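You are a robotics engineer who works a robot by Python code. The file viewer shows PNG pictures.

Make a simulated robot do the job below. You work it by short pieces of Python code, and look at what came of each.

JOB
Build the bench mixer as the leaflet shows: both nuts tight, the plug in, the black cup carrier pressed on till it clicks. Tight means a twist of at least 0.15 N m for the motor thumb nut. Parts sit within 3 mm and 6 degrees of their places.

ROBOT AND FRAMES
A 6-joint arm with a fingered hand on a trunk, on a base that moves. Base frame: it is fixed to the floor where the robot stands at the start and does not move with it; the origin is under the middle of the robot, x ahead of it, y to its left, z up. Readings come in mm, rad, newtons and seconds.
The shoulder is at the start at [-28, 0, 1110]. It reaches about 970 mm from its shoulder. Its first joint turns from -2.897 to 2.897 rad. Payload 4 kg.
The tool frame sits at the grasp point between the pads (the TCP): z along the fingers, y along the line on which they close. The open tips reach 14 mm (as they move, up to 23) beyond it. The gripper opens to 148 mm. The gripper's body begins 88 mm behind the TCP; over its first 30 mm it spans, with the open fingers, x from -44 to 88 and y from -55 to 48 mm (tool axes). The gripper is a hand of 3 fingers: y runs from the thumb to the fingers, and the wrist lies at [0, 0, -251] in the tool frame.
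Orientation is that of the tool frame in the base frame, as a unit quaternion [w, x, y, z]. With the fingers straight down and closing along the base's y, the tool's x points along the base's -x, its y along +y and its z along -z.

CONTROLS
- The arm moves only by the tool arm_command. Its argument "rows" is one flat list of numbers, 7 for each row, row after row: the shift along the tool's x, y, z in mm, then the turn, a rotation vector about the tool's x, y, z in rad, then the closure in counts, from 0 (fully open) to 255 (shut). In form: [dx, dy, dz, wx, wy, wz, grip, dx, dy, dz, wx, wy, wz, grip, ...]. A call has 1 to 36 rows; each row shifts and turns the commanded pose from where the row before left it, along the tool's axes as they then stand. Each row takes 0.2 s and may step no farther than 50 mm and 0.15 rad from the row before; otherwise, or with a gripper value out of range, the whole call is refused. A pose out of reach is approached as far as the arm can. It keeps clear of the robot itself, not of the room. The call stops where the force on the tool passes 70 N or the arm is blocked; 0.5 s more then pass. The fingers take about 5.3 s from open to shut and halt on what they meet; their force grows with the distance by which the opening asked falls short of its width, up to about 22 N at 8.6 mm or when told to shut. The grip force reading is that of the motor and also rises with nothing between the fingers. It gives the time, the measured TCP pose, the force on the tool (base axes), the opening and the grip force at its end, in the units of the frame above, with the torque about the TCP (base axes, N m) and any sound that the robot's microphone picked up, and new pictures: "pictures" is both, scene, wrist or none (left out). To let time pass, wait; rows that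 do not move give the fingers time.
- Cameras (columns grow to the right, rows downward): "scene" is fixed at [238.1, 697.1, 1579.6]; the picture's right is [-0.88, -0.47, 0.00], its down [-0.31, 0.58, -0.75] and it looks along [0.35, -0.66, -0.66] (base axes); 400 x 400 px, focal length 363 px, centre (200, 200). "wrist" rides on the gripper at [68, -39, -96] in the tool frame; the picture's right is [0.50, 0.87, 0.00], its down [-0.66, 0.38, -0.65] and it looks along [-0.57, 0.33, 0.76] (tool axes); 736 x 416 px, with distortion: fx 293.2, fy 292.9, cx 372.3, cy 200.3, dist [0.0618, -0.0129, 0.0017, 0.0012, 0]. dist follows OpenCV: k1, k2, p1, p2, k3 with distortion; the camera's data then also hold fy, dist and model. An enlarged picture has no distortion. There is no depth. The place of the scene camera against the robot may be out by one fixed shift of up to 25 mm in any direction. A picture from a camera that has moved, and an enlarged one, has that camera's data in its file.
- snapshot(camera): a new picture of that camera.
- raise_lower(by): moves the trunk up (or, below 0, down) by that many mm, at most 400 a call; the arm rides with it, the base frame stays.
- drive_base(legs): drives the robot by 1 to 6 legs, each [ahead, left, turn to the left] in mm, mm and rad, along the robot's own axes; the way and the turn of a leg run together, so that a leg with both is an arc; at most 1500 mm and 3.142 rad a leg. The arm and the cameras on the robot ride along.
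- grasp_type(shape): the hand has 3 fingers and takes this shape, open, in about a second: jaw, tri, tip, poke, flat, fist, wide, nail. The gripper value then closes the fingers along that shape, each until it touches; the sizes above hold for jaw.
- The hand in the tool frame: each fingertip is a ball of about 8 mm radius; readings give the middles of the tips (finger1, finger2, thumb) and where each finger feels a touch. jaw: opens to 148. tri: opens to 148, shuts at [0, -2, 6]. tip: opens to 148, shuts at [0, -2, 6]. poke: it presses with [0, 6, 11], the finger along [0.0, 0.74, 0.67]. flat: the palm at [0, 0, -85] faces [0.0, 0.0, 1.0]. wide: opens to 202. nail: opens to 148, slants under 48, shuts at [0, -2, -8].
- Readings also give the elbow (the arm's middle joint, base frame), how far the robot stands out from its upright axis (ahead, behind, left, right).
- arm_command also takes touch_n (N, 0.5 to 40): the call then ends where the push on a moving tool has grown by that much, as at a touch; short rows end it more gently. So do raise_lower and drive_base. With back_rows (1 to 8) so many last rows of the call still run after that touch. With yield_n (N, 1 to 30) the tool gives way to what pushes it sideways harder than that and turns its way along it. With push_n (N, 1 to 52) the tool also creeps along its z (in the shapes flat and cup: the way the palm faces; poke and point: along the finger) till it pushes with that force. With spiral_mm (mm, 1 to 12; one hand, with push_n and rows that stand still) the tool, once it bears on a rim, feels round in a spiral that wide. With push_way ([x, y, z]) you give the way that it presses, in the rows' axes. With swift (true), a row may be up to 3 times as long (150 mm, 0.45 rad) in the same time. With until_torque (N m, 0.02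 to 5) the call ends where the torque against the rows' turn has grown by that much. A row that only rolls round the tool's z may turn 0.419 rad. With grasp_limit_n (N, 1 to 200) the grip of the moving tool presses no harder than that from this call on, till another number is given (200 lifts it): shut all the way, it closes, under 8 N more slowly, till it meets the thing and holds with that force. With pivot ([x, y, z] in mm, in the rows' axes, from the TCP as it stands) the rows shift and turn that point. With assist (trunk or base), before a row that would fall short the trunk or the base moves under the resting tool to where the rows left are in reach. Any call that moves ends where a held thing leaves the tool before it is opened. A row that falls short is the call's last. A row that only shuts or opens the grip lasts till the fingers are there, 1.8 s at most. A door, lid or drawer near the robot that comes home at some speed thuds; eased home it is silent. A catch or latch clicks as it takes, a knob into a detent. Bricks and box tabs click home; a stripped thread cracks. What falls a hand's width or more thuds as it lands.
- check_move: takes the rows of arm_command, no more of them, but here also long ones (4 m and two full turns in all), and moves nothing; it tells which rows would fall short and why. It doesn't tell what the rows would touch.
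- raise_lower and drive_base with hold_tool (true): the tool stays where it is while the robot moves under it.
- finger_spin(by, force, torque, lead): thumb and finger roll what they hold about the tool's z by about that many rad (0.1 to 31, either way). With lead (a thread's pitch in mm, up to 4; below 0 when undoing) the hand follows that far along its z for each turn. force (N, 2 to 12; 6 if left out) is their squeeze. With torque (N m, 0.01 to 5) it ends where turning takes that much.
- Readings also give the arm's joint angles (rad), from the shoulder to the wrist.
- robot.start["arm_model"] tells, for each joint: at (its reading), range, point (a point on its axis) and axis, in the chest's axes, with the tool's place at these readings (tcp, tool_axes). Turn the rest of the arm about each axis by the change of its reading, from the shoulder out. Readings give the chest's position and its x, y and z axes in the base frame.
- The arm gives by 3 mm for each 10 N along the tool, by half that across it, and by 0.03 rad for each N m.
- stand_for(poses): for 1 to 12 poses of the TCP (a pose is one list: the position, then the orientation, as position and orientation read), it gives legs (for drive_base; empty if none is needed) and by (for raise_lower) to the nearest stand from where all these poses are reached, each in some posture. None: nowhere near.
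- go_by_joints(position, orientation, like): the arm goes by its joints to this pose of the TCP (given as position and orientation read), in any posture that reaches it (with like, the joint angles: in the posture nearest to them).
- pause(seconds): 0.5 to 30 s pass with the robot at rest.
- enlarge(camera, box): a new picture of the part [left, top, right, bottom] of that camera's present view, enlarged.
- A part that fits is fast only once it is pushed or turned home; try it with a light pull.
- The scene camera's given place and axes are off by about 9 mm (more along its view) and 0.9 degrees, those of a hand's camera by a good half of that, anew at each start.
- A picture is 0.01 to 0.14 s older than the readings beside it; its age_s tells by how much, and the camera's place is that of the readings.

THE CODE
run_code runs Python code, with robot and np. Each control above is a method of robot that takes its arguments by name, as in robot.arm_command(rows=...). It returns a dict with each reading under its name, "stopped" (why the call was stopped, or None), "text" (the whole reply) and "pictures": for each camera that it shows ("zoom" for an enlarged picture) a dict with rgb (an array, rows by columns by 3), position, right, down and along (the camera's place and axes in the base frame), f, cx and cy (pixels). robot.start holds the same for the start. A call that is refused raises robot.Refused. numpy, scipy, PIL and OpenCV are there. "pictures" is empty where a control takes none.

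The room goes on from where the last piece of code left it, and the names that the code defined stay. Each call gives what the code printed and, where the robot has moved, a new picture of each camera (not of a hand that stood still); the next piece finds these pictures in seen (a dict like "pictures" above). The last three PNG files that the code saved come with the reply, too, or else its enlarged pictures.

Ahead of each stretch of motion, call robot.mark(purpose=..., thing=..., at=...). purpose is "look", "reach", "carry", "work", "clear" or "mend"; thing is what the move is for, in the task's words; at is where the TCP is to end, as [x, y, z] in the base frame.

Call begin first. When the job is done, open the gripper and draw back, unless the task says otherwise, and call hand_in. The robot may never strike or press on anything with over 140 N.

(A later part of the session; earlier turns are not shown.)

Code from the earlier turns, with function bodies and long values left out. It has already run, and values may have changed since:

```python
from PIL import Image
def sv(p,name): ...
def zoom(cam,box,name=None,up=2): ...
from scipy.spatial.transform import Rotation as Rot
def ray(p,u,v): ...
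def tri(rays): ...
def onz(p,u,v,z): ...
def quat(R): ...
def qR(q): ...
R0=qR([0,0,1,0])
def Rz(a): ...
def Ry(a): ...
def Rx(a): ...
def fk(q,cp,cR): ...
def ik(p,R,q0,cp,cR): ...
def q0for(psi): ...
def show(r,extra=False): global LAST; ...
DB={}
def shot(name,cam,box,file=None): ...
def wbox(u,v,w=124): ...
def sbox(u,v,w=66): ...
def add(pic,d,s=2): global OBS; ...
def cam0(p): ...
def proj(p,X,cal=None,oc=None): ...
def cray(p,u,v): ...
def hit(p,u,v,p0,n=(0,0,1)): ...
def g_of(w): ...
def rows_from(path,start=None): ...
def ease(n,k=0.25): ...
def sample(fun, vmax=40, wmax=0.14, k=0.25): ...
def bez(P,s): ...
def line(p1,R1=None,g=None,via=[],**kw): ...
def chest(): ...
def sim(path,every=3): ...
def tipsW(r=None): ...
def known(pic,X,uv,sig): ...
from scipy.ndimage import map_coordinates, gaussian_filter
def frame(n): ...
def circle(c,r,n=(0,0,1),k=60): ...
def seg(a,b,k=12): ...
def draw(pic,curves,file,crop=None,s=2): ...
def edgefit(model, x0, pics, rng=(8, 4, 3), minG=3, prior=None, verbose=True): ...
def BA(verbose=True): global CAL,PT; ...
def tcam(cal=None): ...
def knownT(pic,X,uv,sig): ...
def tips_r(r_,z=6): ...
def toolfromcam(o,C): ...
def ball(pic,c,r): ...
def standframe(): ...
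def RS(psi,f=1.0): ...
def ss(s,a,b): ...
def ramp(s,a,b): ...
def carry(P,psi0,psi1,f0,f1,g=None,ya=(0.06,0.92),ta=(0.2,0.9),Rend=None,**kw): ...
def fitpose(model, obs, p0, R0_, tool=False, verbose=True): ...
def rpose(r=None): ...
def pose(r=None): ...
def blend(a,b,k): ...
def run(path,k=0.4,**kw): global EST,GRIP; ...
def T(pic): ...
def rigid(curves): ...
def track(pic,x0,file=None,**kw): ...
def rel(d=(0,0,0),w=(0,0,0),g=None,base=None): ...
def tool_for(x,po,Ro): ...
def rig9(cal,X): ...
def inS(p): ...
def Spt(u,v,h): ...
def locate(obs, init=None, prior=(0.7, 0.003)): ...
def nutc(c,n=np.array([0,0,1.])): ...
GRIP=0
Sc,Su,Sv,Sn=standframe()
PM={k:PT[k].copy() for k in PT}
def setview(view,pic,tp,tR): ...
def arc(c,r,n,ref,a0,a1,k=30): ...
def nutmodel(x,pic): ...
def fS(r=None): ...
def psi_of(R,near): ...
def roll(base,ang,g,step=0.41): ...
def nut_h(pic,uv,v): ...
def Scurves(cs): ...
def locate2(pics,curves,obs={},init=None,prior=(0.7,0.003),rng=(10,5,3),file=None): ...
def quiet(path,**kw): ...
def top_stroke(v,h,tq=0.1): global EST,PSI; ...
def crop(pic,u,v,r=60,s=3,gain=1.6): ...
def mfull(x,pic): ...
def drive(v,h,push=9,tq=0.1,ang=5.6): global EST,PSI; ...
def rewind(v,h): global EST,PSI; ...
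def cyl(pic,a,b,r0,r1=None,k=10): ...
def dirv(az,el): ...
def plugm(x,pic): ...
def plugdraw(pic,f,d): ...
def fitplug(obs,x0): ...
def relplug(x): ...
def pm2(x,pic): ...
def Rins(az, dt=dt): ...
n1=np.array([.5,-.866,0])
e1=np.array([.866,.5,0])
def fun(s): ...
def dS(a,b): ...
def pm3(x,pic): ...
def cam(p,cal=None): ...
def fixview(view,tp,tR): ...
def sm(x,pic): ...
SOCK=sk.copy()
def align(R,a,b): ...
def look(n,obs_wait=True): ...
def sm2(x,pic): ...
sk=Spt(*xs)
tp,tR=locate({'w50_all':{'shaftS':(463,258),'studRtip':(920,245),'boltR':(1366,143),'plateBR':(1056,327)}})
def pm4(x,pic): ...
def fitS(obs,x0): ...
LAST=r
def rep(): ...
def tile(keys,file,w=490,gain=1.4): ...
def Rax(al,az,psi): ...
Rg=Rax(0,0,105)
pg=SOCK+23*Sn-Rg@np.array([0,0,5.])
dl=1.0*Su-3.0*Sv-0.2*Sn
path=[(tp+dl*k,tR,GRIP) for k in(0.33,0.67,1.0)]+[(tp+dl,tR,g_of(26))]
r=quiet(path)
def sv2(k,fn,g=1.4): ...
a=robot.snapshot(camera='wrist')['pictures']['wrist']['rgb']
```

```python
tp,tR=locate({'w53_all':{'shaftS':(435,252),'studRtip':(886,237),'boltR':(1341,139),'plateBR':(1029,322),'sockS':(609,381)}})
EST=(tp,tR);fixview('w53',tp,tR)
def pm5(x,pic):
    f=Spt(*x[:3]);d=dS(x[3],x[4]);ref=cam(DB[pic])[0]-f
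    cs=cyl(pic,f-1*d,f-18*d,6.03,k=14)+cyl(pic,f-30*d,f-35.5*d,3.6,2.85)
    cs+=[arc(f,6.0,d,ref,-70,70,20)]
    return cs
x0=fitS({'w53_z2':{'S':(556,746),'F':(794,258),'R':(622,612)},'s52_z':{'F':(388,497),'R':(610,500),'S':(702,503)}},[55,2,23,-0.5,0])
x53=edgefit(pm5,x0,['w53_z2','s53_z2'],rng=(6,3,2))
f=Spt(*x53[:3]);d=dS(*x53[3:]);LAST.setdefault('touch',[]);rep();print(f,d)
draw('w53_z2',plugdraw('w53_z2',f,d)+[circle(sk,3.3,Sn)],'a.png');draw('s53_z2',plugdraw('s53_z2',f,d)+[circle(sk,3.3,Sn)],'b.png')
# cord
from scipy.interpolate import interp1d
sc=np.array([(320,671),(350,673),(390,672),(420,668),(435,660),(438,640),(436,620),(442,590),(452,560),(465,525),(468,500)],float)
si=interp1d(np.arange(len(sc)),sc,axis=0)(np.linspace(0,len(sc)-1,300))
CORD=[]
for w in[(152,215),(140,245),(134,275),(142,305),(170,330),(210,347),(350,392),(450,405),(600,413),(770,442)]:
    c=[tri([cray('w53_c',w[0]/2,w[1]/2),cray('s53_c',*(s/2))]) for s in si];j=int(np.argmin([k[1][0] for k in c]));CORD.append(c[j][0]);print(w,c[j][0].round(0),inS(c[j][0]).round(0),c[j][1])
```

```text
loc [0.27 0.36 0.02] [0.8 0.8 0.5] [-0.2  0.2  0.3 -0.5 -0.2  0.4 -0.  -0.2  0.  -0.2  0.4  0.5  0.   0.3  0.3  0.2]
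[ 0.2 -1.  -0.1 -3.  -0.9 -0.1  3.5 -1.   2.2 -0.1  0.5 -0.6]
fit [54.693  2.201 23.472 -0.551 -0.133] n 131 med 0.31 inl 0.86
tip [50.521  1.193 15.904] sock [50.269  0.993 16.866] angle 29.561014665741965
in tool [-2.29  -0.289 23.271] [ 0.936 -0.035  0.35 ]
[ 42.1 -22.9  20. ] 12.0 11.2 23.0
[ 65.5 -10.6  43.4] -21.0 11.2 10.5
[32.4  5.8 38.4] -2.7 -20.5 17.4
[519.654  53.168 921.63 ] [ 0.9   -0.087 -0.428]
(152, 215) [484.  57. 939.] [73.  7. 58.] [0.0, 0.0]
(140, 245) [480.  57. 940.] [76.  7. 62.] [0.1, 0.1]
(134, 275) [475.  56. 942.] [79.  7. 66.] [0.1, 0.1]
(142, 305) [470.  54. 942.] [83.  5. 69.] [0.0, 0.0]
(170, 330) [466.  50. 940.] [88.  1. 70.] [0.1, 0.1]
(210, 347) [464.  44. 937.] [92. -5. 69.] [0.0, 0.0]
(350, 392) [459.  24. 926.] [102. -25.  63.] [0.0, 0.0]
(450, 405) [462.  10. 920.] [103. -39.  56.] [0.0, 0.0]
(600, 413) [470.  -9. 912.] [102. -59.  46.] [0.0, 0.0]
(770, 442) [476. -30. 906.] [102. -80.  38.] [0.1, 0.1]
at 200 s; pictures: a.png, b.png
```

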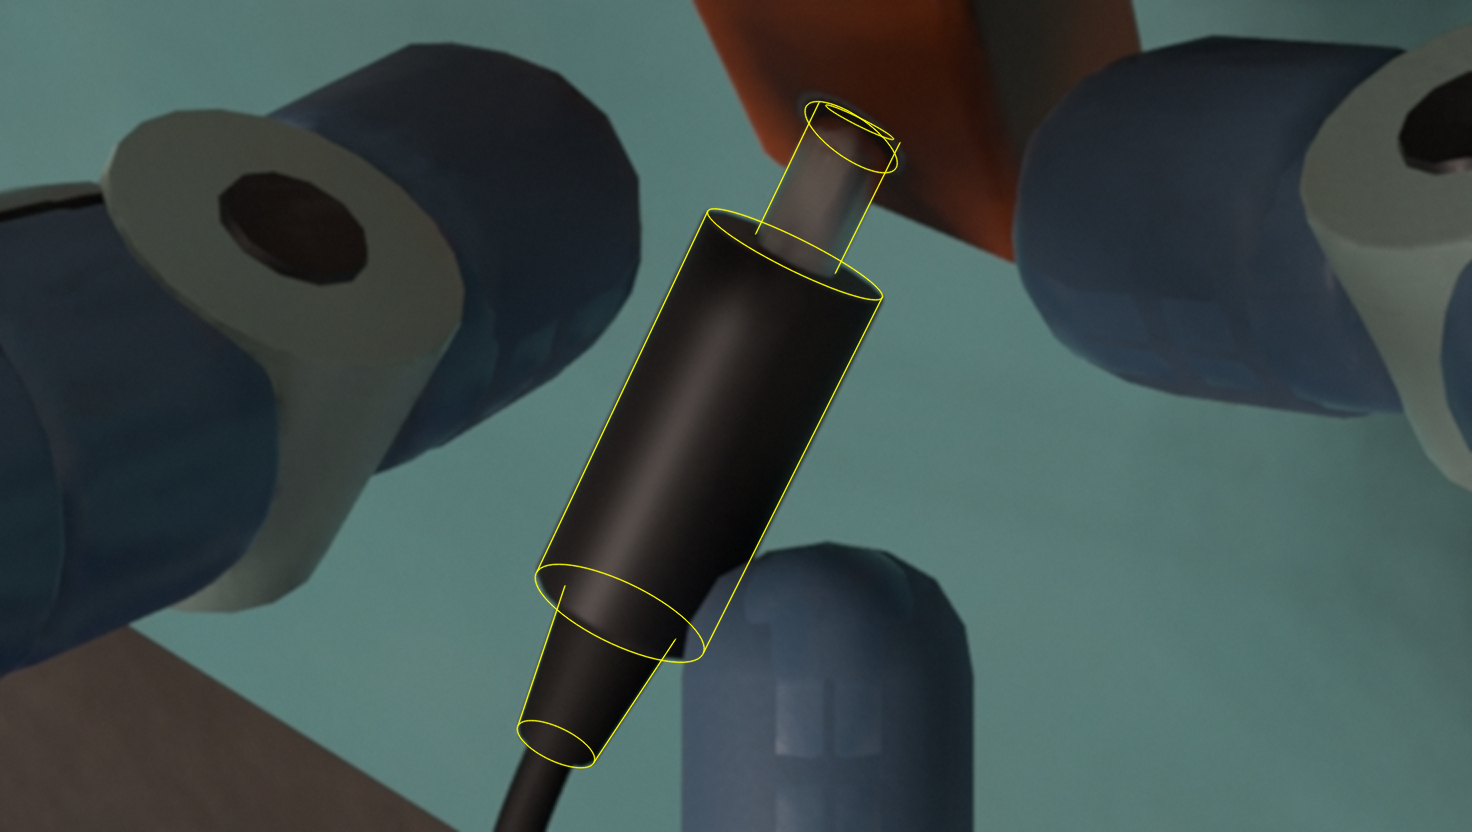

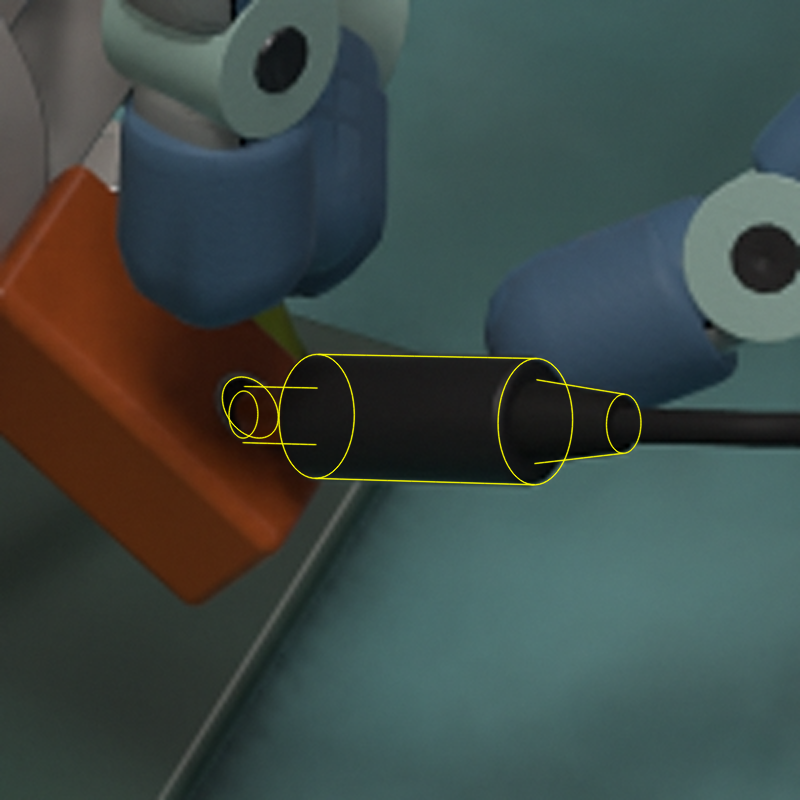

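```python
E3_=[np.array([.866,.5,0]),np.array([-.866,.5,0]),np.array([0,-1.,0])]
Kn=[]
for w in[(822,373),(1038,481)]:
    x=hit(T('w53_all'),w[0]/2,w[1]/2,n1*9.5,n1)-n1*9.5;Kn.append((x@e1,x[2]))
print(Kn)
def fingers(r=21.):
    return [[e*r+[0,0,6.]]+[e*k[0]+[0,0,k[1]] for k in Kn]+[e*40+[0,0,-88.]] for e in E3_]
def sd_stand(P):
    q=np.array([inS(p) for p in P]);u,v,h=q.T
    def cy(u0,v0,r,top): return np.hypot(np.maximum(np.hypot(u-u0,v-v0)-r,0),np.maximum(h-top,0))
    def bx(u0,u1,v0,v1,top): return np.sqrt(np.maximum(np.maximum(u0-u,u-u1),0)**2+np.maximum(np.maximum(v0-v,v-v1),0)**2+np.maximum(h-top,0)**2)
    return np.min([cy(.7,1,23,12.5),cy(.7,1,6,22),cy(.7,1,3,33.7),cy(0,45,13,16.8),cy(0,-45,13,16.8),bx(22,58.7,-9,11,16.6),bx(-26,26,-58,58,0)],0)
Rb=8.0;c2=E3_[1]*21+[0,0,6.]
def unit(v): return v/np.linalg.norm(v)
def rollplan(f,d,tp,tR,chi1,dbeta,a1,lb=(0,0.4),ll=(0.0,0.9),la=(0.05,1.0),bias=0.5,N=200,spin=0):
    a=-d;c=tp+tR@c2;s0=(c-f)@a;n=unit(c-f-s0*a);P=f+8.7*d
    xi0=s0/Rb if s0<26 else 26/Rb+np.arcsin((s0-26)/Rb);xi1=26/Rb+np.radians(chi1)
    wl=np.cross(a,a1);wl=unit(wl)*np.arccos(a@a1);R=tR.copy();lean0=np.sqrt(1-(a@Sn)**2)
    def cen(a,n,xi):
        s=min(xi*Rb,26);chi=max(xi-26/Rb,0)
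        return P+Sn*2.3*(np.sqrt(max(1-(a@Sn)**2,0))-lean0)+(8.7+s+Rb*np.sin(chi))*a+(6+Rb*np.cos(chi))*n,chi
    off=c-cen(a,n,xi0)[0];out=[(tp,tR,a,n,0)];cl=lambda t,ab:np.clip((t-ab[0])/(ab[1]-ab[0]),0,1)
    F=lambda t:(1-(1-cl(t,lb))**2,ss(t,*ll),cl(t,la))
    for i in range(N):
        A,B=np.array(F(i/N)),np.array(F((i+1)/N));db,dl,dx=B-A
        xi=xi0+(xi1-xi0)*B[2];chi=max(xi-26/Rb,0);m=np.cos(chi)*n+np.sin(chi)*a
        t_=np.cross(a,n);db*=np.radians(dbeta)
        w=np.cross(n,a)*dx*(xi1-xi0)+np.cross(m,t_)*(6+Rb*np.cos(chi))*db/Rb+m*np.radians(spin)*dl
        n=Rot.from_rotvec(a*db).apply(n);L=Rot.from_rotvec(wl*dl)
        R=L.as_matrix()@Rot.from_rotvec(w).as_matrix()@R;a=L.apply(a);n=L.apply(n)
        c,chi=cen(a,n,xi);out.append((c+off-a*bias*(i+1)/N-R@c2,R,a,n,chi))
    return out,P
def report(out,P,st=20):
    for p,R,a,n,chi in out[::st]:
        Fs=[np.vstack([np.linspace(p+R@x,p+R@y,8) for x,y in zip(F,F[1:])]) for F in fingers()]
        ax=np.array([P+a*s for s in np.arange(45,62,2.)]);rr=np.r_[2.8,[1.8]*8]
        g=(np.linalg.norm(Fs[1][:16,None]-ax[None],axis=2)-rr-8.3).min()
        print(inS(p+R@c2).round(1),'H',(-R[:,2]@np.c_[Su,Sv,Sn]).round(2),'n',(n@np.c_[Su,Sv,Sn]).round(2),'chi',round(np.degrees(chi)),'clear',[round(sd_stand(x).min()-9,1) for x in Fs],'relief',round(g,1),'a in tool',(R.T@a).round(2),'rot',round(np.degrees(Rot.from_matrix(R@out[0][1].T).magnitude())))
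a=-d;c=tp+tR@c2;n=unit(c-f-((c-f)@a)*a);print((c-f)@a,np.linalg.norm(c-f-((c-f)@a)*a),np.cross(a,n))
out,Pv=rollplan(f,d,tp,tR,47,18,Sn);report(out,Pv)
sim([(o[0],o[1],GRIP) for o in out[::10]],2)
```

```text
[(np.float64(37.33904436324866), np.float64(-9.94837725706229)), (np.float64(50.20493827313824), np.float64(-40.21943570151029))]
21.299575475000093 14.618029714767935 [0.434 0.068 0.898]
[65.  -9.8 43.9] H [-0.4  -0.59  0.7 ] n [ 0.01 -0.99  0.13] chi 0 clear [np.float64(5.6), np.float64(19.0), np.float64(13.2)] relief 9.4 a in tool [-0.94  0.03 -0.35] rot 0
[63.1 -9.7 45.4] H [-0.51 -0.38  0.77] n [-0.12 -0.98  0.19] chi 0 clear [np.float64(4.9), np.float64(20.1), np.float64(10.4)] relief 8.6 a in tool [-0.91  0.09 -0.39] rot 14
[61.  -9.5 47.3] H [-0.56 -0.18  0.81] n [-0.21 -0.96  0.21] chi 0 clear [np.float64(8.0), np.float64(21.8), np.float64(7.5)] relief 7.2 a in tool [-0.86  0.2  -0.47] rot 26
[58.5 -9.7 48.9] H [-0.59 -0.03  0.8 ] n [-0.28 -0.94  0.2 ] chi 0 clear [np.float64(11.6), np.float64(23.3), np.float64(5.2)] relief 5.5 a in tool [-0.79  0.32 -0.53] rot 35
[ 56.  -10.2  50.2] H [-0.62  0.07  0.78] n [-0.31 -0.94  0.16] chi 0 clear [np.float64(14.1), np.float64(24.6), np.float64(3.5)] relief 3.9 a in tool [-0.7   0.43 -0.57] rot 42
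[ 53.3 -10.8  51.2] H [-0.65  0.14  0.75] n [-0.32 -0.94  0.12] chi 5 clear [np.float64(16.1), np.float64(25.7), np.float64(2.1)] relief 2.2 a in tool [-0.59  0.53 -0.6 ] rot 48
[ 50.7 -11.3  52. ] H [-0.67  0.21  0.71] n [-0.33 -0.94  0.07] chi 13 clear [np.float64(17.9), np.float64(26.5), np.float64(0.8)] relief -1.0 a in tool [-0.48  0.62 -0.62] rot 54
[ 48.4 -11.5  52.7] H [-0.69  0.29  0.67] n [-0.33 -0.94  0.04] chi 22 clear [np.float64(19.7), np.float64(27.2), np.float64(-3.9)] relief -4.1 a in tool [-0.35  0.7  -0.63] rot 60
[ 46.9 -11.5  53.3] H [-0.69  0.37  0.63] n [-0.33 -0.94  0.01] chi 30 clear [np.float64(22.8), np.float64(27.8), np.float64(-7.3)] relief -6.3 a in tool [-0.22  0.76 -0.62] rot 67
[ 46.5 -11.   54.1] H [-0.67  0.45  0.59] n [-0.33 -0.94  0.  ] chi 39 clear [np.float64(27.6), np.float64(28.5), np.float64(-9.0)] relief -7.2 a in tool [-0.08  0.8  -0.59] rot 74
[ 46.7 -10.2  54.9] H [-0.64  0.53  0.56] n [-0.33 -0.94  0.  ] chi 47 clear [np.float64(33.3), np.float64(29.3), np.float64(-9.0)] relief -7.6 a in tool [ 0.06  0.83 -0.56] rot 81
0 [520.  38. 940.] [-0.08  0.29  0.    2.24  1.14  0.69  1.07] 0.0 0.33 0.01
2 [521.  41. 942.] [-0.22  0.26  0.    2.16  0.66  0.58  1.6 ] 0.0 0.41 0.31
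4 [522.  42. 944.] [-0.35  0.26  0.    2.09  0.2   0.6   2.16] 0.0 0.48 0.26
6 [523.  42. 946.] [-0.42  0.29  0.    2.02 -0.05  0.71  2.5 ] 0.0 0.5 0.14
8 [525.  40. 948.] [-0.46  0.32  0.    1.95 -0.15  0.81  2.69] 0.0 0.31 0.08
10 [526.  38. 949.] [-0.48  0.36  0.    1.89 -0.19  0.91  2.83] 0.0 0.17 0.07
12 [528.  36. 951.] [-0.5   0.41  0.    1.83 -0.23  1.01  2.96] 0.0 0.05 0.06
13 [529.  35. 952.] [-0.51  0.43  0.    1.79 -0.25  1.06  3.02] 0.0 -0.02 0.06
14 [529.  34. 953.] [-0.52  0.45  0.    1.76 -0.27  1.11  3.08] 0.0 -0.08 0.06
15 [529.  34. 954.] [-0.53  0.47  0.    1.74 -0.3   1.16  3.15] 0.0 -0.14 0.07
16 [530.  33. 955.] [-0.55  0.49  0.    1.71 -0.32  1.2   3.21] 0.0 -0.21 0.07
17 [529.  33. 956.] [-0.56  0.51  0.    1.69 -0.35  1.24  3.29] 0.0 -0.29 0.07
18 [529.  33. 958.] [-0.58  0.53  0.    1.67 -0.37  1.28  3.37] 0.0 -0.37 0.08
19 [528.  33. 959.] [-0.6   0.54  0.    1.66 -0.4   1.31  3.45] 0.0 -0.45 0.08
20 [527.  33. 960.] [-0.61  0.56  0.    1.64 -0.43  1.35  3.53] 0.0 -0.52 0.08
at 200 s; pictures: none, as the robot has not moved
```

```python
p1=tp+np.array([-16,-34,-14.])
path=line(p1,tR,g=GRIP,via=[tp+np.array([-3,-10,-12.])],vmax=7)
for p,R,g in path:
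    Fs=[np.vstack([np.linspace(p+R@x,p+R@y,8) for x,y in zip(F,F[1:])]) for F in fingers()]
    print(p.round(0),[round(float(sd_stand(x).min()-9),1) for x in Fs],(p+R@fingers()[0][1]).round(0),(p+R@fingers()[0][2]).round(0))
robot.mark(purpose='mend',thing='plug',at=[float(v) for v in p1])
r=quiet(path,touch_n=6);print(r['text'])
shot('s54_all','scene',sbox(240,195,120),'b.png');
```

```text
[520.  37. 938.] [7.0, 18.4, 12.0] [542.   6. 930.] [548. -20. 948.]
[518.  33. 934.] [10.3, 18.5, 10.2] [540.   2. 926.] [546. -24. 945.]
[516.  28. 931.] [11.8, 20.8, 9.1] [538.  -3. 923.] [544. -29. 942.]
[513.  22. 929.] [14.2, 24.8, 8.9] [536.  -8. 921.] [541. -35. 940.]
[511.  17. 928.] [17.8, 29.6, 10.2] [533. -14. 919.] [539. -40. 938.]
[508.  11. 927.] [22.4, 35.0, 13.3] [530. -19. 918.] [536. -45. 937.]
[505.   7. 926.] [26.9, 40.1, 16.9] [527. -24. 918.] [533. -50. 936.]
[504.   4. 926.] [28.9, 42.5, 18.7] [526. -26. 917.] [532. -53. 936.]
t 202.6 S [ 66.5 -46.6  36.1] J7 0.93 w 26.3 gf 0.1 [ 0.5 -0.6  0.6] [-0.01  -0.011 -0.02 ] []
time_s: 202.6
position: [504.3, 3.8, 925.0]
orientation: [-0.312, 0.93, -0.194, -0.029]
wrist_force: [-0.8, -0.6, 0.2]
torque: [0.02, -0.01, -0.01]
gripper_width: 26.3
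grasp_force: 0.1
shape: tip
fingertips: [[17.4, 10.2, 5.9], [-19.4, 10.2, 6.2], [0.5, -20.9, 6.0]]
joint angles: [0.014, 0.304, 0.0, 2.299, 1.168, 0.702, 0.93]
elbow: [321.4, -140.8, 1428.7]
joints allow a turn about the tool's z of: [2.094, -3.84]
trunk travel left (down, up): [-261.0, 56.0]
robot x, y, heading: [151.0, -138.0, -0.002]
stands out: [452.0, 287.0, 348.0, 260.0]
chest position: [92.8, -139.4, 1114.5]
chest axes: [[0.9894, 0.0, -0.1454], [0.0, 1.0, 0.0], [0.1454, 0.0, 0.9894]]
at 203 s; pictures: scene, wrist, b.png
```

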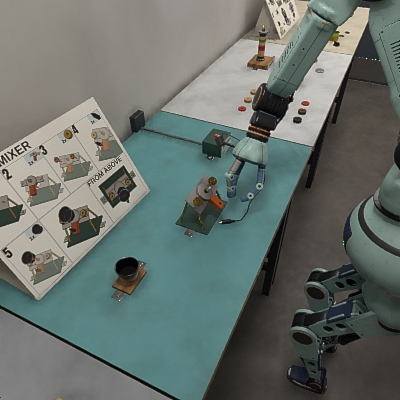

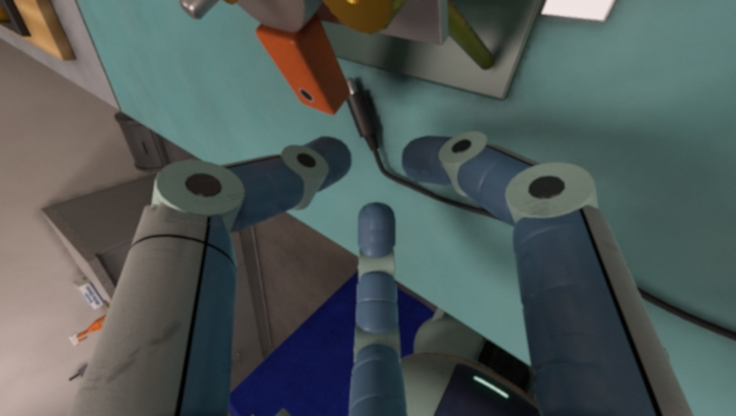

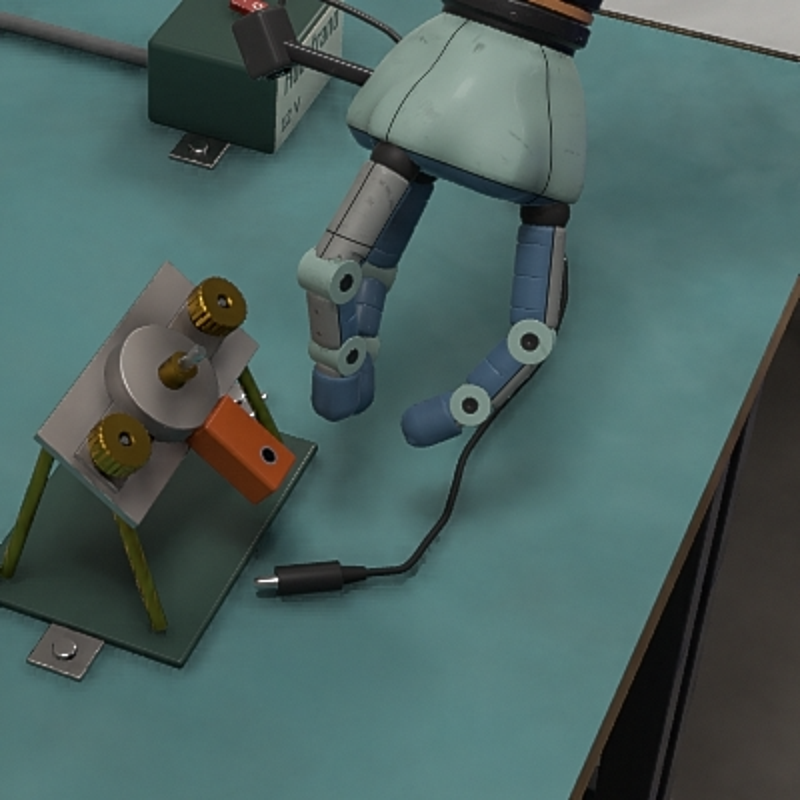

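```python
shot('w54_z','wrist',wbox(365,115,230),'a.png');shot('s54_z','scene',sbox(229,219,32),'b.png');shot('w54_all','wrist',[150,0,720,322],'c.png');fixview('w54',*pose())
for k in['sockS','shaftS','studRtip','boltR','plateBR']: print(k,(proj('w54_all',PM[k])*2).round(0),(proj('w54_z',PM[k])*2).round(0))
```

```text
sockS [413. 249.] [350. 308.]
shaftS [119.  40.] [-370. -205.]
studRtip [532. -28.] [ 643. -371.]
boltR [1130.  -37.] [2109. -393.]
plateBR [763. 124.] [1210.    1.]
at 203 s; pictures: a.png, b.png, c.png
```

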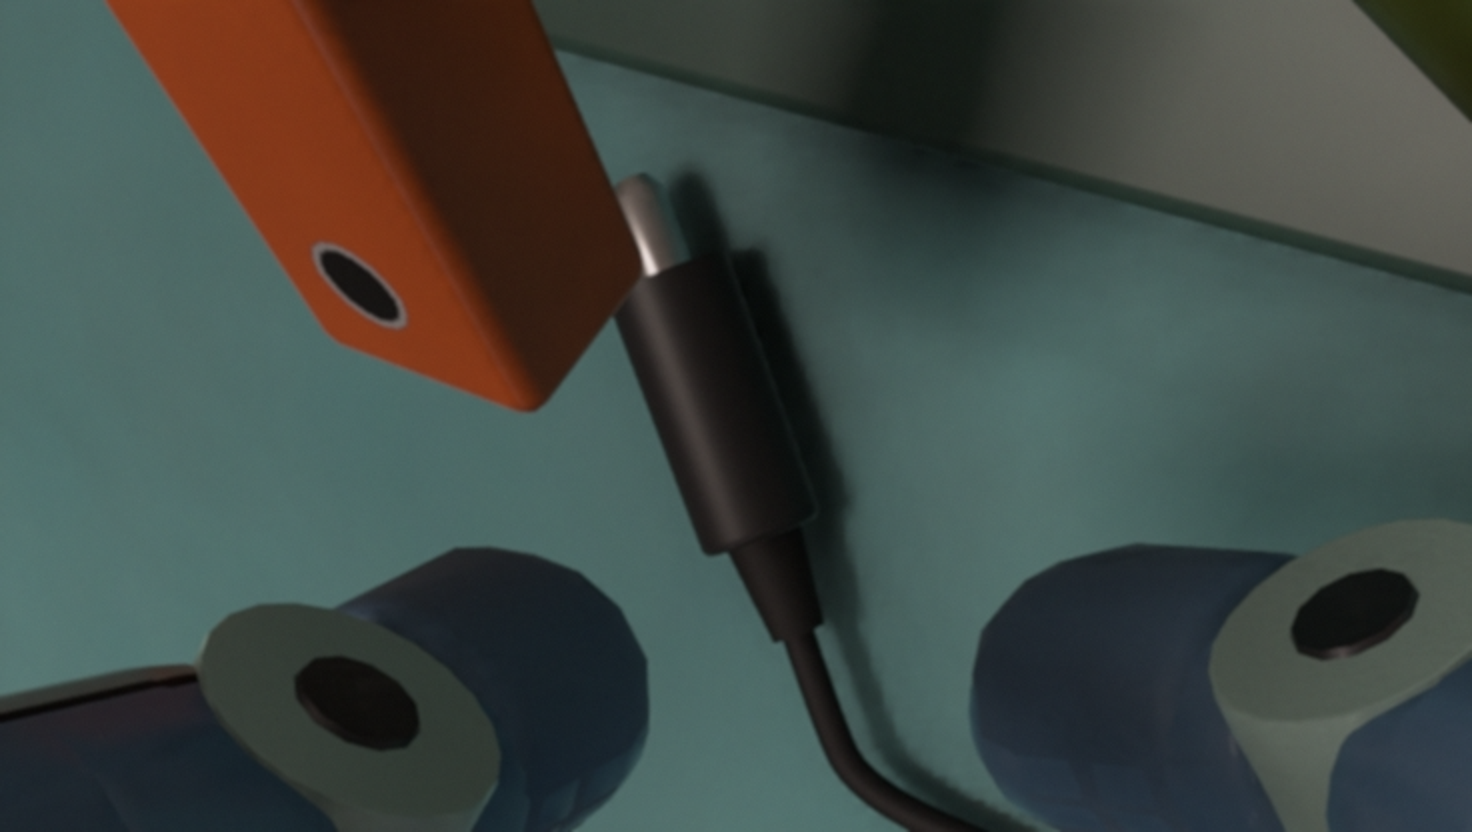

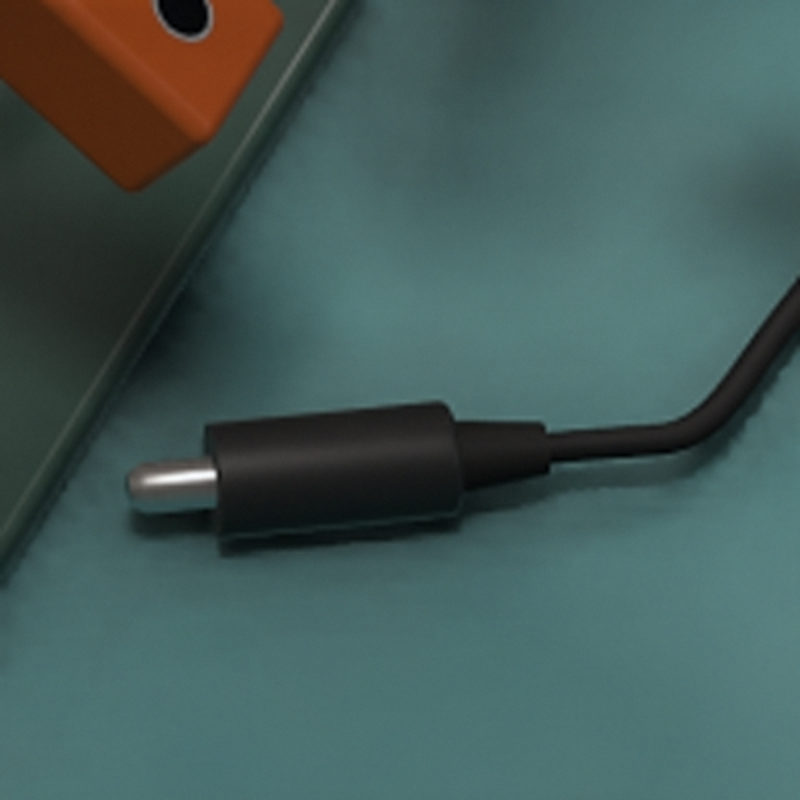

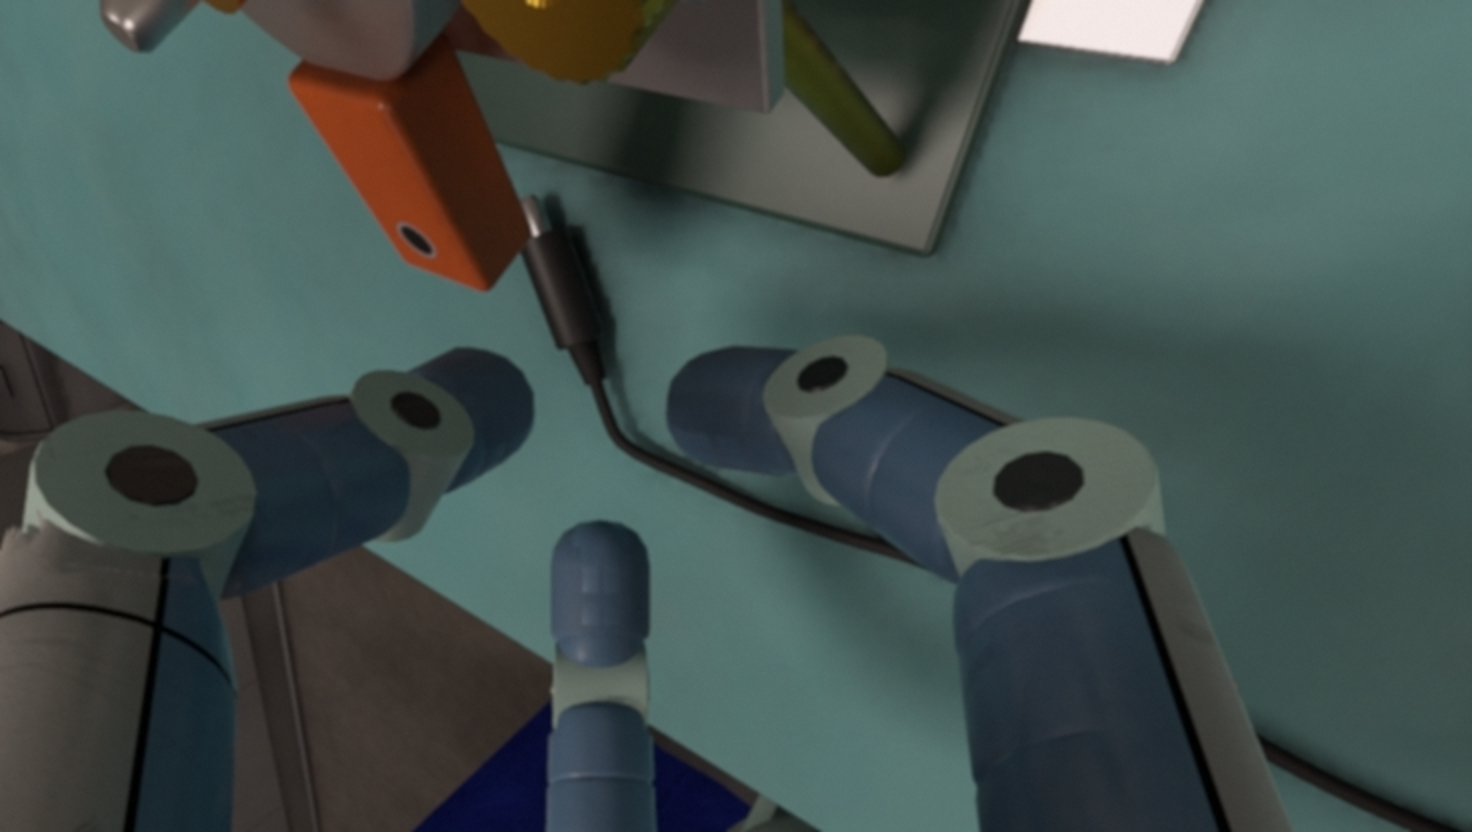

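```python
tp,tR=locate({'w54_all':{'shaftS':(126,26),'plateBR':(768,112),'sockS':(416.5,239.5)},'w54_z':{'sockS':(359,285)}},prior=(1.5,0.003))
EST=(tp,tR);fixview('w54',tp,tR)
x0=fitplug({'w54_z':{'S':(799,634),'F':(670,278),'R':(760,536),'tip':(634,180)},'s54_z':{'F':(212,482),'R':(457,457),'S':(548,448),'tip':(128,490)}},[520,75,866,0.5,0])
def pm6(x,pic):
    f=x[:3];d=dirv(x[3],x[4]);ref=cam(DB[pic])[0]-f
    return cyl(pic,f-4*d,f-24*d,6.0,k=14)+cyl(pic,f-30*d,f-35.5*d,3.4,2.7)+[arc(f,6.0,d,ref,-80,80,20)]
x54=edgefit(pm6,x0,['w54_z','s54_z'],rng=(3,2));print(x0)
f=x54[:3];d=dirv(*x54[3:]);print(f,d,np.degrees(x54[3]))
draw('w54_z',plugdraw('w54_z',f,d),'a.png');draw('s54_z',plugdraw('s54_z',f,d),'b.png')
BZ=859.7
print('base corner',hit('w54_all',930/2,254/2,BZ),hit('s54_all',181/2,667/2,BZ),'legs',hit('w54_all',885/2,165/2,BZ+3),hit('s54_all',157/2,625/2,BZ+3))
print('box corner low',tri([cray('w54_z',644/2,272/2),cray('w49_z',1142/2,148/2)]),inS(tri([cray('w54_z',644/2,272/2),cray('w49_z',1142/2,148/2)])[0]))
print('cord',[hit('s54_all',u/2,v/2,BZ+2).round(0) for u,v in[(370,572),(408,567),(430,540),(447,513),(462,460),(490,420),(525,375),(562,310)]])
```

```text
loc [-1.16 -0.41  1.2 ] [ 0.2 -0.8  1.4] [-0.1  0.2  0.  -0.2 -0.   0.2  0.1  0.2 -0.8 -0.3  0.8  0.1 -0.3  0.5]
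[-1.  -0.9 -1.3 -3.2  0.8 -1.   0.3  0.1  1.4 -0.1 -0.3  0.1  1.6 -0.2  3.2 -0. ]
fit [515.47   65.284 865.802   0.593  -0.003] n 120 med 0.51 inl 0.83
[515.439  65.751 865.685   0.604  -0.009]
[515.47   65.284 865.802] [ 0.829  0.559 -0.003] 33.96539458977381
base corner [534.619 -17.846 859.7  ] [531.746 119.303 859.7  ] legs [547.246  -5.591 862.7  ] [548.949 106.167 862.7  ]
box corner low (array([528.02 ,  42.04 , 899.773]), [0.2, 0.2]) [60.913 -9.191  1.042]
cord [array([486.,  40., 862.]), array([473.,  31., 862.]), array([471.,  12., 862.]), array([471.,  -6., 862.]), array([477., -39., 862.]), array([476., -68., 862.]), array([ 473., -102.,  862.]), array([ 474., -152.,  862.])]
at 203 s; pictures: a.png, b.png
```

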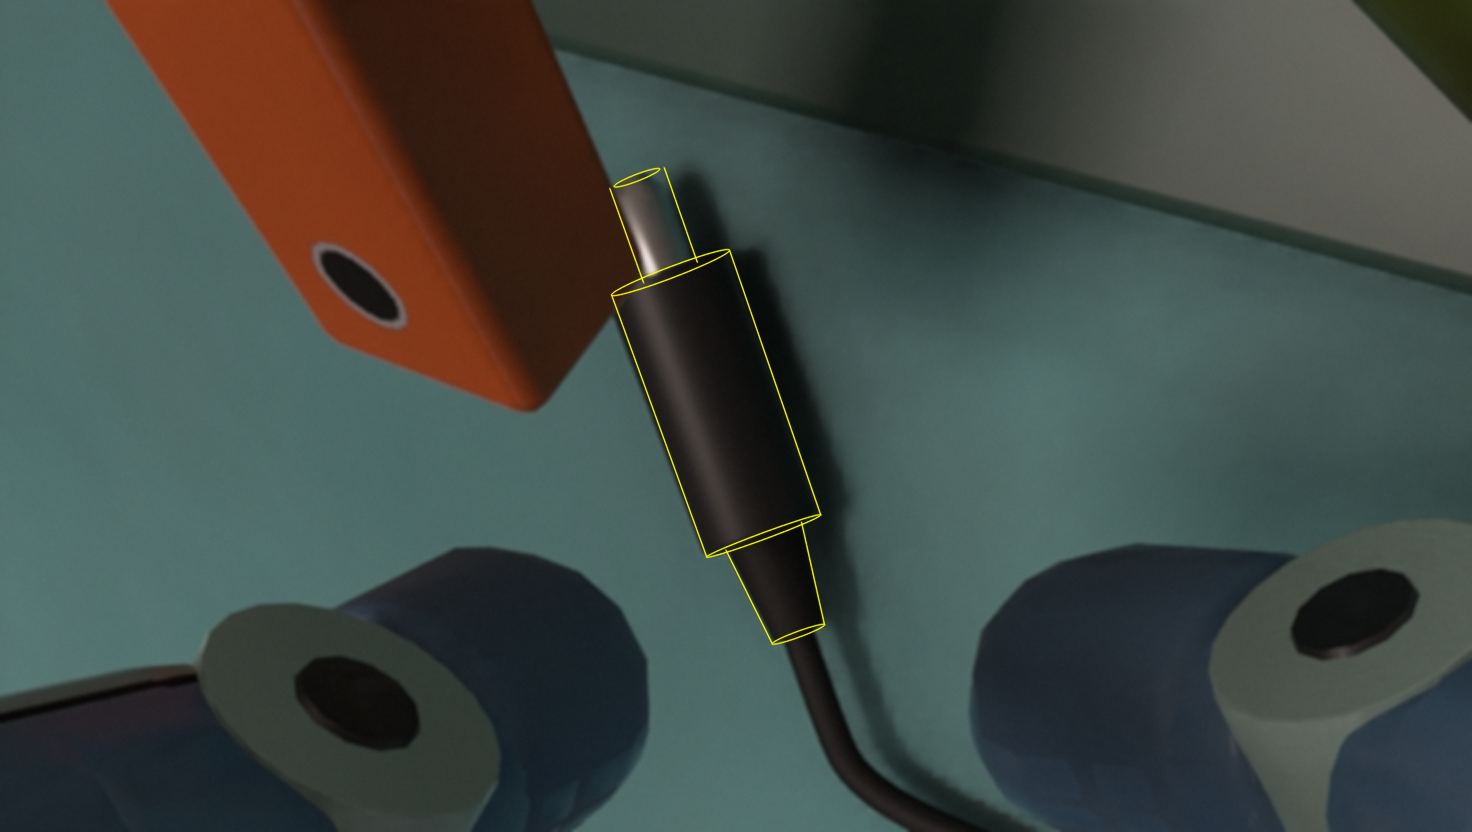

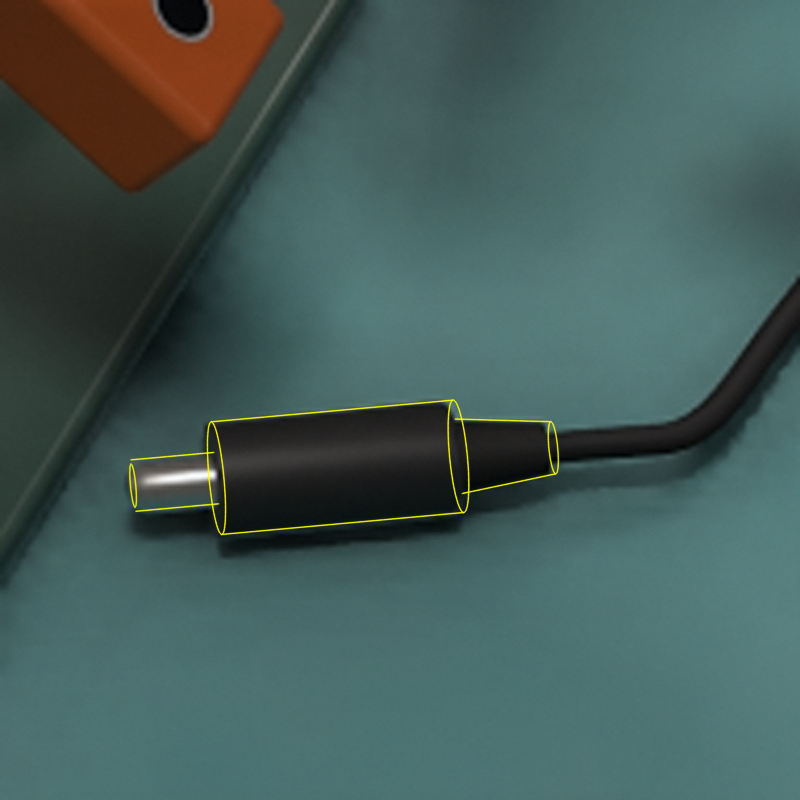

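```python
hd=np.degrees(x54[3]);PF=np.r_[x54[:2],BZ+6];PD=np.array([np.cos(x54[3]),np.sin(x54[3]),0])
Rp2=Rz(hd-90)@Rx(47)@Rz(-60)@R0
print('plug dir in tool',Rp2.T@PD,'pinch line',Rp2@(E3_[2]-E3_[1]))
def pickpose(r,s,zc):
    mid=(E3_[1]+E3_[2])/2*r+[0,0,6.]
    return np.r_[(PF-s*PD)[:2],BZ+zc]-Rp2@mid
pk=pickpose(12.7,31.8,8.6);dtn=Rp2.T@PD;Ftn=Rp2.T@(PF-pk);print(pk,Ftn)
Ri=Rins(-148,dtn);pi_=SOCK-Ri@Ftn
Pz=[(pk,Rp2),(pi_,Ri),(np.array([629,326,905.]),Rz(60)@R0),(np.array([629,326,960.]),Rz(60)@R0),(Spt(.8,1,62),RS(120)),(Spt(.8,1,100),RS(120))]
print(robot.stand_for(poses=[[float(v) for v in list(p)+list(quat(R))] for p,R in Pz])['text'])
cp,cR=chest()
for sh in[(-80,90),(-90,110),(-100,130)]:
    c=cp+np.r_[sh,0];q=np.array(LAST['joint angles']);print(sh)
    for k in(0.33,0.66,1): q,e,m=ik(tp,tR,q,cp+k*np.r_[sh,0],cR)
    print('  hold',q.round(2),e,m)
    prev=(tp,tR)
    for p,R in Pz:
        w=Rot.from_matrix(prev[1].T@R).as_rotvec();j6=9
        for k in np.linspace(0.1,1,10):
            q,e,m=ik(prev[0]+(p-prev[0])*k,prev[1]@Rot.from_rotvec(w*k).as_matrix(),q,c,cR);j6=min(j6,abs(q[5]))
        print('  ',p.round(0),q.round(2),e,m,'minJ6',round(j6,2),'rot',round(np.degrees(np.linalg.norm(w))));prev=(p,R)
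```

```text
plug dir in tool [0.591 0.341 0.731] pinch line [-0.968  1.437 -0.   ]
[489.048  47.486 877.036] [11.636  6.718 31.03 ]
legs: [[0.0, 300.0, 0.0]]
by: 0.0
(-80, 90)
  hold [0.21 0.44 0.   2.   0.92 0.89 1.04] 0.0 0.57
   [489.  47. 877.] [ 0.02  0.47  0.    2.5   2.52  0.8  -2.07] 0.0 0.07 minJ6 0.44 rot 103
   [517.  46. 950.] [-0.01  0.4   0.    1.85  0.49  0.87  1.12] 0.0 0.71 minJ6 0.3 rot 76
   [629. 326. 905.] [-0.58  1.02  0.    0.75 -0.08  1.25  4.27] 0.0 -1.26 minJ6 0.66 rot 128
   [629. 326. 960.] [-0.59  0.97  0.    0.69 -0.08  1.36  4.26] 0.0 -1.26 minJ6 1.26 rot 0
   [541.  53. 984.] [-0.28  0.16  0.    2.27 -1.76  0.18  4.56] 0.0 -1.56 minJ6 0.18 rot 70
   [ 519.   52. 1015.] [-0.3   0.04  0.    2.31 -1.36  0.19  4.17] 0.0 -1.17 minJ6 0.18 rot 0
(-90, 110)
  hold [0.25 0.47 0.   1.94 0.89 0.92 1.05] 0.0 0.62
   [489.  47. 877.] [ 0.08  0.48  0.    2.46  2.43  0.79 -2.04] 0.0 0.1 minJ6 0.46 rot 103
   [517.  46. 950.] [0.03 0.42 0.   1.82 0.48 0.9  1.09] 0.0 0.75 minJ6 0.33 rot 76
   [629. 326. 905.] [-0.55  1.01  0.    0.77 -0.08  1.24  4.23] 0.0 -1.23 minJ6 0.68 rot 128
   [629. 326. 960.] [-0.55  0.96  0.    0.71 -0.08  1.35  4.23] 0.0 -1.23 minJ6 1.25 rot 0
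   [541.  53. 984.] [-0.22  0.16  0.    2.25 -1.81  0.14  4.56] 0.0 -1.56 minJ6 0.14 rot 70
   [ 519.   52. 1015.] [-0.23  0.05  0.    2.3  -1.31  0.15  4.07] 0.0 -1.06 minJ6 0.14 rot 0
(-100, 130)
  hold [0.29 0.5  0.   1.89 0.86 0.96 1.06] 0.0 0.68
   [489.  47. 877.] [ 0.14  0.49  0.    2.43  2.34  0.78 -2.  ] 0.0 0.14 minJ6 0.49 rot 103
   [517.  46. 950.] [0.07 0.44 0.   1.77 0.47 0.93 1.07] 0.0 0.79 minJ6 0.36 rot 76
   [629. 326. 905.] [-0.51  1.    0.    0.78 -0.08  1.23  4.2 ] 0.0 -1.2 minJ6 0.71 rot 128
   [629. 326. 960.] [-0.52  0.95  0.    0.72 -0.07  1.34  4.2 ] 0.0 -1.2 minJ6 1.24 rot 0
   [541.  53. 984.] [-0.16  0.17  0.    2.23 -1.86  0.1   4.57] 0.0 -1.57 minJ6 0.1 rot 70
   [ 519.   52. 1015.] [-0.17  0.06  0.    2.28 -1.18  0.11  3.89] 0.0 -0.89 minJ6 0.09 rot 0
at 203 s; pictures: scene, wrist
```

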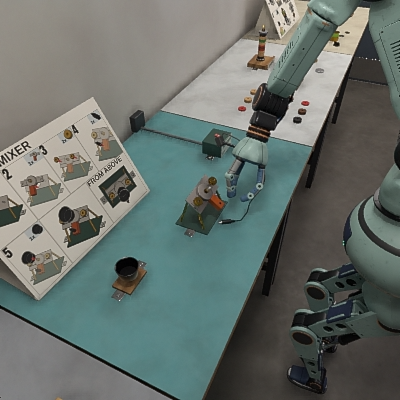

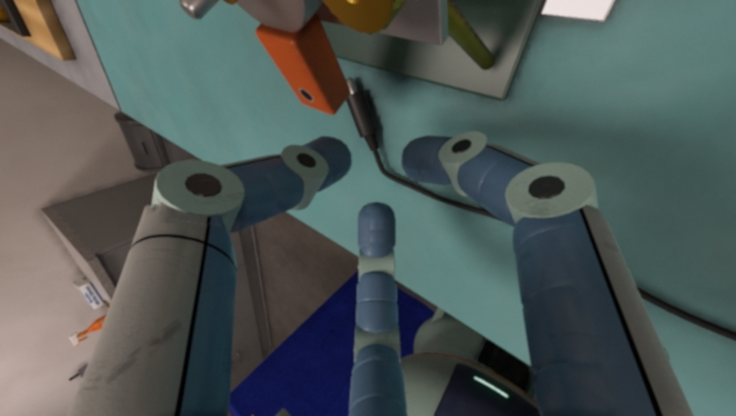

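```python
Pz=[(pk,Rp2),(pi_,Ri),(np.array([629,326,905.]),Rz(-120)@R0),(np.array([629,326,960.]),Rz(-120)@R0),(Spt(.8,1,100),RS(-120)),(Spt(.8,1,62),RS(-120))]
for sh in[(-100,40),(-100,60),(-90,60),(-110,60)]:
    c=cp+np.r_[sh,0];q=np.array(LAST['joint angles']);print(sh)
    for k in(0.33,0.66,1): q,e,m=ik(tp,tR,q,cp+k*np.r_[sh,0],cR)
    prev=(tp,tR)
    for p,R in Pz:
        w=Rot.from_matrix(prev[1].T@R).as_rotvec();j6=9
        for k in np.linspace(0.1,1,10):
            q,e,m=ik(prev[0]+(p-prev[0])*k,prev[1]@Rot.from_rotvec(w*k).as_matrix(),q,c,cR);j6=min(j6,abs(q[5]))
        print('  ',p.round(0),q.round(2),e,m,'minJ6',round(j6,2),'rot',round(np.degrees(np.linalg.norm(w))));prev=(p,R)
```

```text
(-100, 40)
   [489.  47. 877.] [-0.14  0.49  0.    2.43  2.67  0.74 -2.07] 0.0 0.14 minJ6 0.37 rot 103
   [517.  46. 950.] [-0.11  0.44  0.    1.77  0.48  0.86  1.24] 0.0 0.8 minJ6 0.23 rot 76
   [629. 326. 905.] [-0.62  1.29  0.    0.21 -0.09  1.48  1.14] 11.3 0.18 minJ6 0.87 rot 57
   [629. 326. 960.] [-0.63  1.21  0.    0.21 -0.09  1.54  1.14] 14.7 0.18 minJ6 1.49 rot 0
   [ 519.   52. 1015.] [-0.42  1.99  0.   -1.78 -0.33  2.18  0.61] 0.0 -1.81 minJ6 1.76 rot 36
   [541.  53. 984.] [-0.39  2.06  0.   -1.74 -0.29  2.07  0.65] 0.0 -1.77 minJ6 2.07 rot 0
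(-100, 60)
   [489.  47. 877.] [-0.08  0.49  0.    2.44  2.6   0.75 -2.05] 0.0 0.13 minJ6 0.4 rot 103
   [517.  46. 950.] [-0.07  0.44  0.    1.77  0.48  0.88  1.2 ] 0.0 0.79 minJ6 0.26 rot 76
   [629. 326. 905.] [-0.6   1.29  0.    0.21 -0.08  1.51  1.12] 4.3 0.18 minJ6 0.88 rot 57
   [629. 326. 960.] [-0.61  1.21  0.    0.21 -0.08  1.57  1.12] 7.7 0.18 minJ6 1.51 rot 0
   [ 519.   52. 1015.] [-0.37  1.99  0.   -1.8  -0.29  2.19  0.59] 0.0 -1.84 minJ6 1.83 rot 36
   [541.  53. 984.] [-0.34  2.06  0.   -1.76 -0.25  2.08  0.62] 0.0 -1.79 minJ6 2.08 rot 0
(-90, 60)
   [489.  47. 877.] [-0.08  0.48  0.    2.47  2.61  0.77 -2.07] 0.0 0.1 minJ6 0.4 rot 103
   [517.  46. 950.] [-0.07  0.42  0.    1.81  0.48  0.86  1.19] 0.0 0.75 minJ6 0.26 rot 76
   [629. 326. 905.] [-0.61  1.23  0.    0.34 -0.08  1.46  1.14] 0.0 0.3 minJ6 0.86 rot 57
   [629. 326. 960.] [-0.61  1.21  0.    0.21 -0.08  1.59  1.13] 2.6 0.18 minJ6 1.48 rot 0
   [ 519.   52. 1015.] [-0.38  0.09  0.    2.25 -1.3   0.25  2.07] 0.0 0.31 minJ6 0.25 rot 36
   [541.  53. 984.] [-0.35  0.19  0.    2.21 -1.58  0.22  2.34] 0.0 0.36 minJ6 0.22 rot 0
(-110, 60)
   [489.  47. 877.] [-0.07  0.49  0.    2.4   2.58  0.73 -2.04] 0.0 0.16 minJ6 0.39 rot 103
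   [517.  46. 950.] [-0.07  0.46  0.    1.73  0.47  0.89  1.21] 0.0 0.83 minJ6 0.26 rot 76
   [629. 326. 905.] [-0.59  1.29  0.    0.21 -0.08  1.49  1.11] 9.5 0.18 minJ6 0.9 rot 57
   [629. 326. 960.] [-0.6   1.21  0.    0.21 -0.08  1.55  1.11] 12.9 0.18 minJ6 1.49 rot 0
   [ 519.   52. 1015.] [-0.36  1.99  0.   -1.77 -0.27  2.17  0.6 ] 0.0 -1.81 minJ6 1.77 rot 36
   [541.  53. 984.] [-0.33  2.05  0.   -1.73 -0.24  2.06  0.63] 0.0 -1.76 minJ6 2.06 rot 0
at 203 s; pictures: none, as the robot has not moved
```

```python
robot.mark(purpose='mend',thing='plug',at=[float(v) for v in pk])
r=robot.drive_base(legs=[[-82.,90.,0.]],hold_tool=True);show(r,True)
EST=rpose()
shot('w55_z','wrist',wbox(365,115,230),'a.png');shot('s55_all','scene',sbox(240,195,120),'b.png');shot('w55_all','wrist',[150,0,720,322],'c.png');fixview('w55',*pose())
for k in['sockS','shaftS','plateBR']: print(k,(proj('w55_all',PM[k])*2).round(0),(proj('w55_z',PM[k])*2).round(0))
```

```text
time_s: 205.8
position: [504.5, 3.1, 924.9]
orientation: [-0.312, 0.929, -0.195, -0.029]
wrist_force: [-0.8, 1.2, 0.6]
torque: [0.03, -0.02, 0.0]
gripper_width: 26.3
grasp_force: 0.0
shape: tip
fingertips: [[17.4, 10.2, 5.9], [-19.4, 10.2, 6.2], [0.5, -20.9, 6.0]]
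joint angles: [0.213, 0.452, 0.0, 1.988, 0.923, 0.883, 1.047]
elbow: [281.3, -90.5, 1401.3]
trunk travel left (down, up): [-261.0, 56.0]
robot x, y, heading: [68.3, -48.7, -0.001]
stands out: [535.0, 287.0, 349.0, 260.0]
chest position: [11.7, -49.3, 1113.9]
chest axes: [[0.9894, -0.0015, -0.1455], [0.0015, 1.0, -0.0001], [0.1455, -0.0001, 0.9894]]
stopped: None
sockS [406. 250.] [333. 311.]
shaftS [109.  42.] [-394. -200.]
plateBR [752. 124.] [1182.    2.]
at 206 s; pictures: scene, wrist, a.png, b.png, c.png
```

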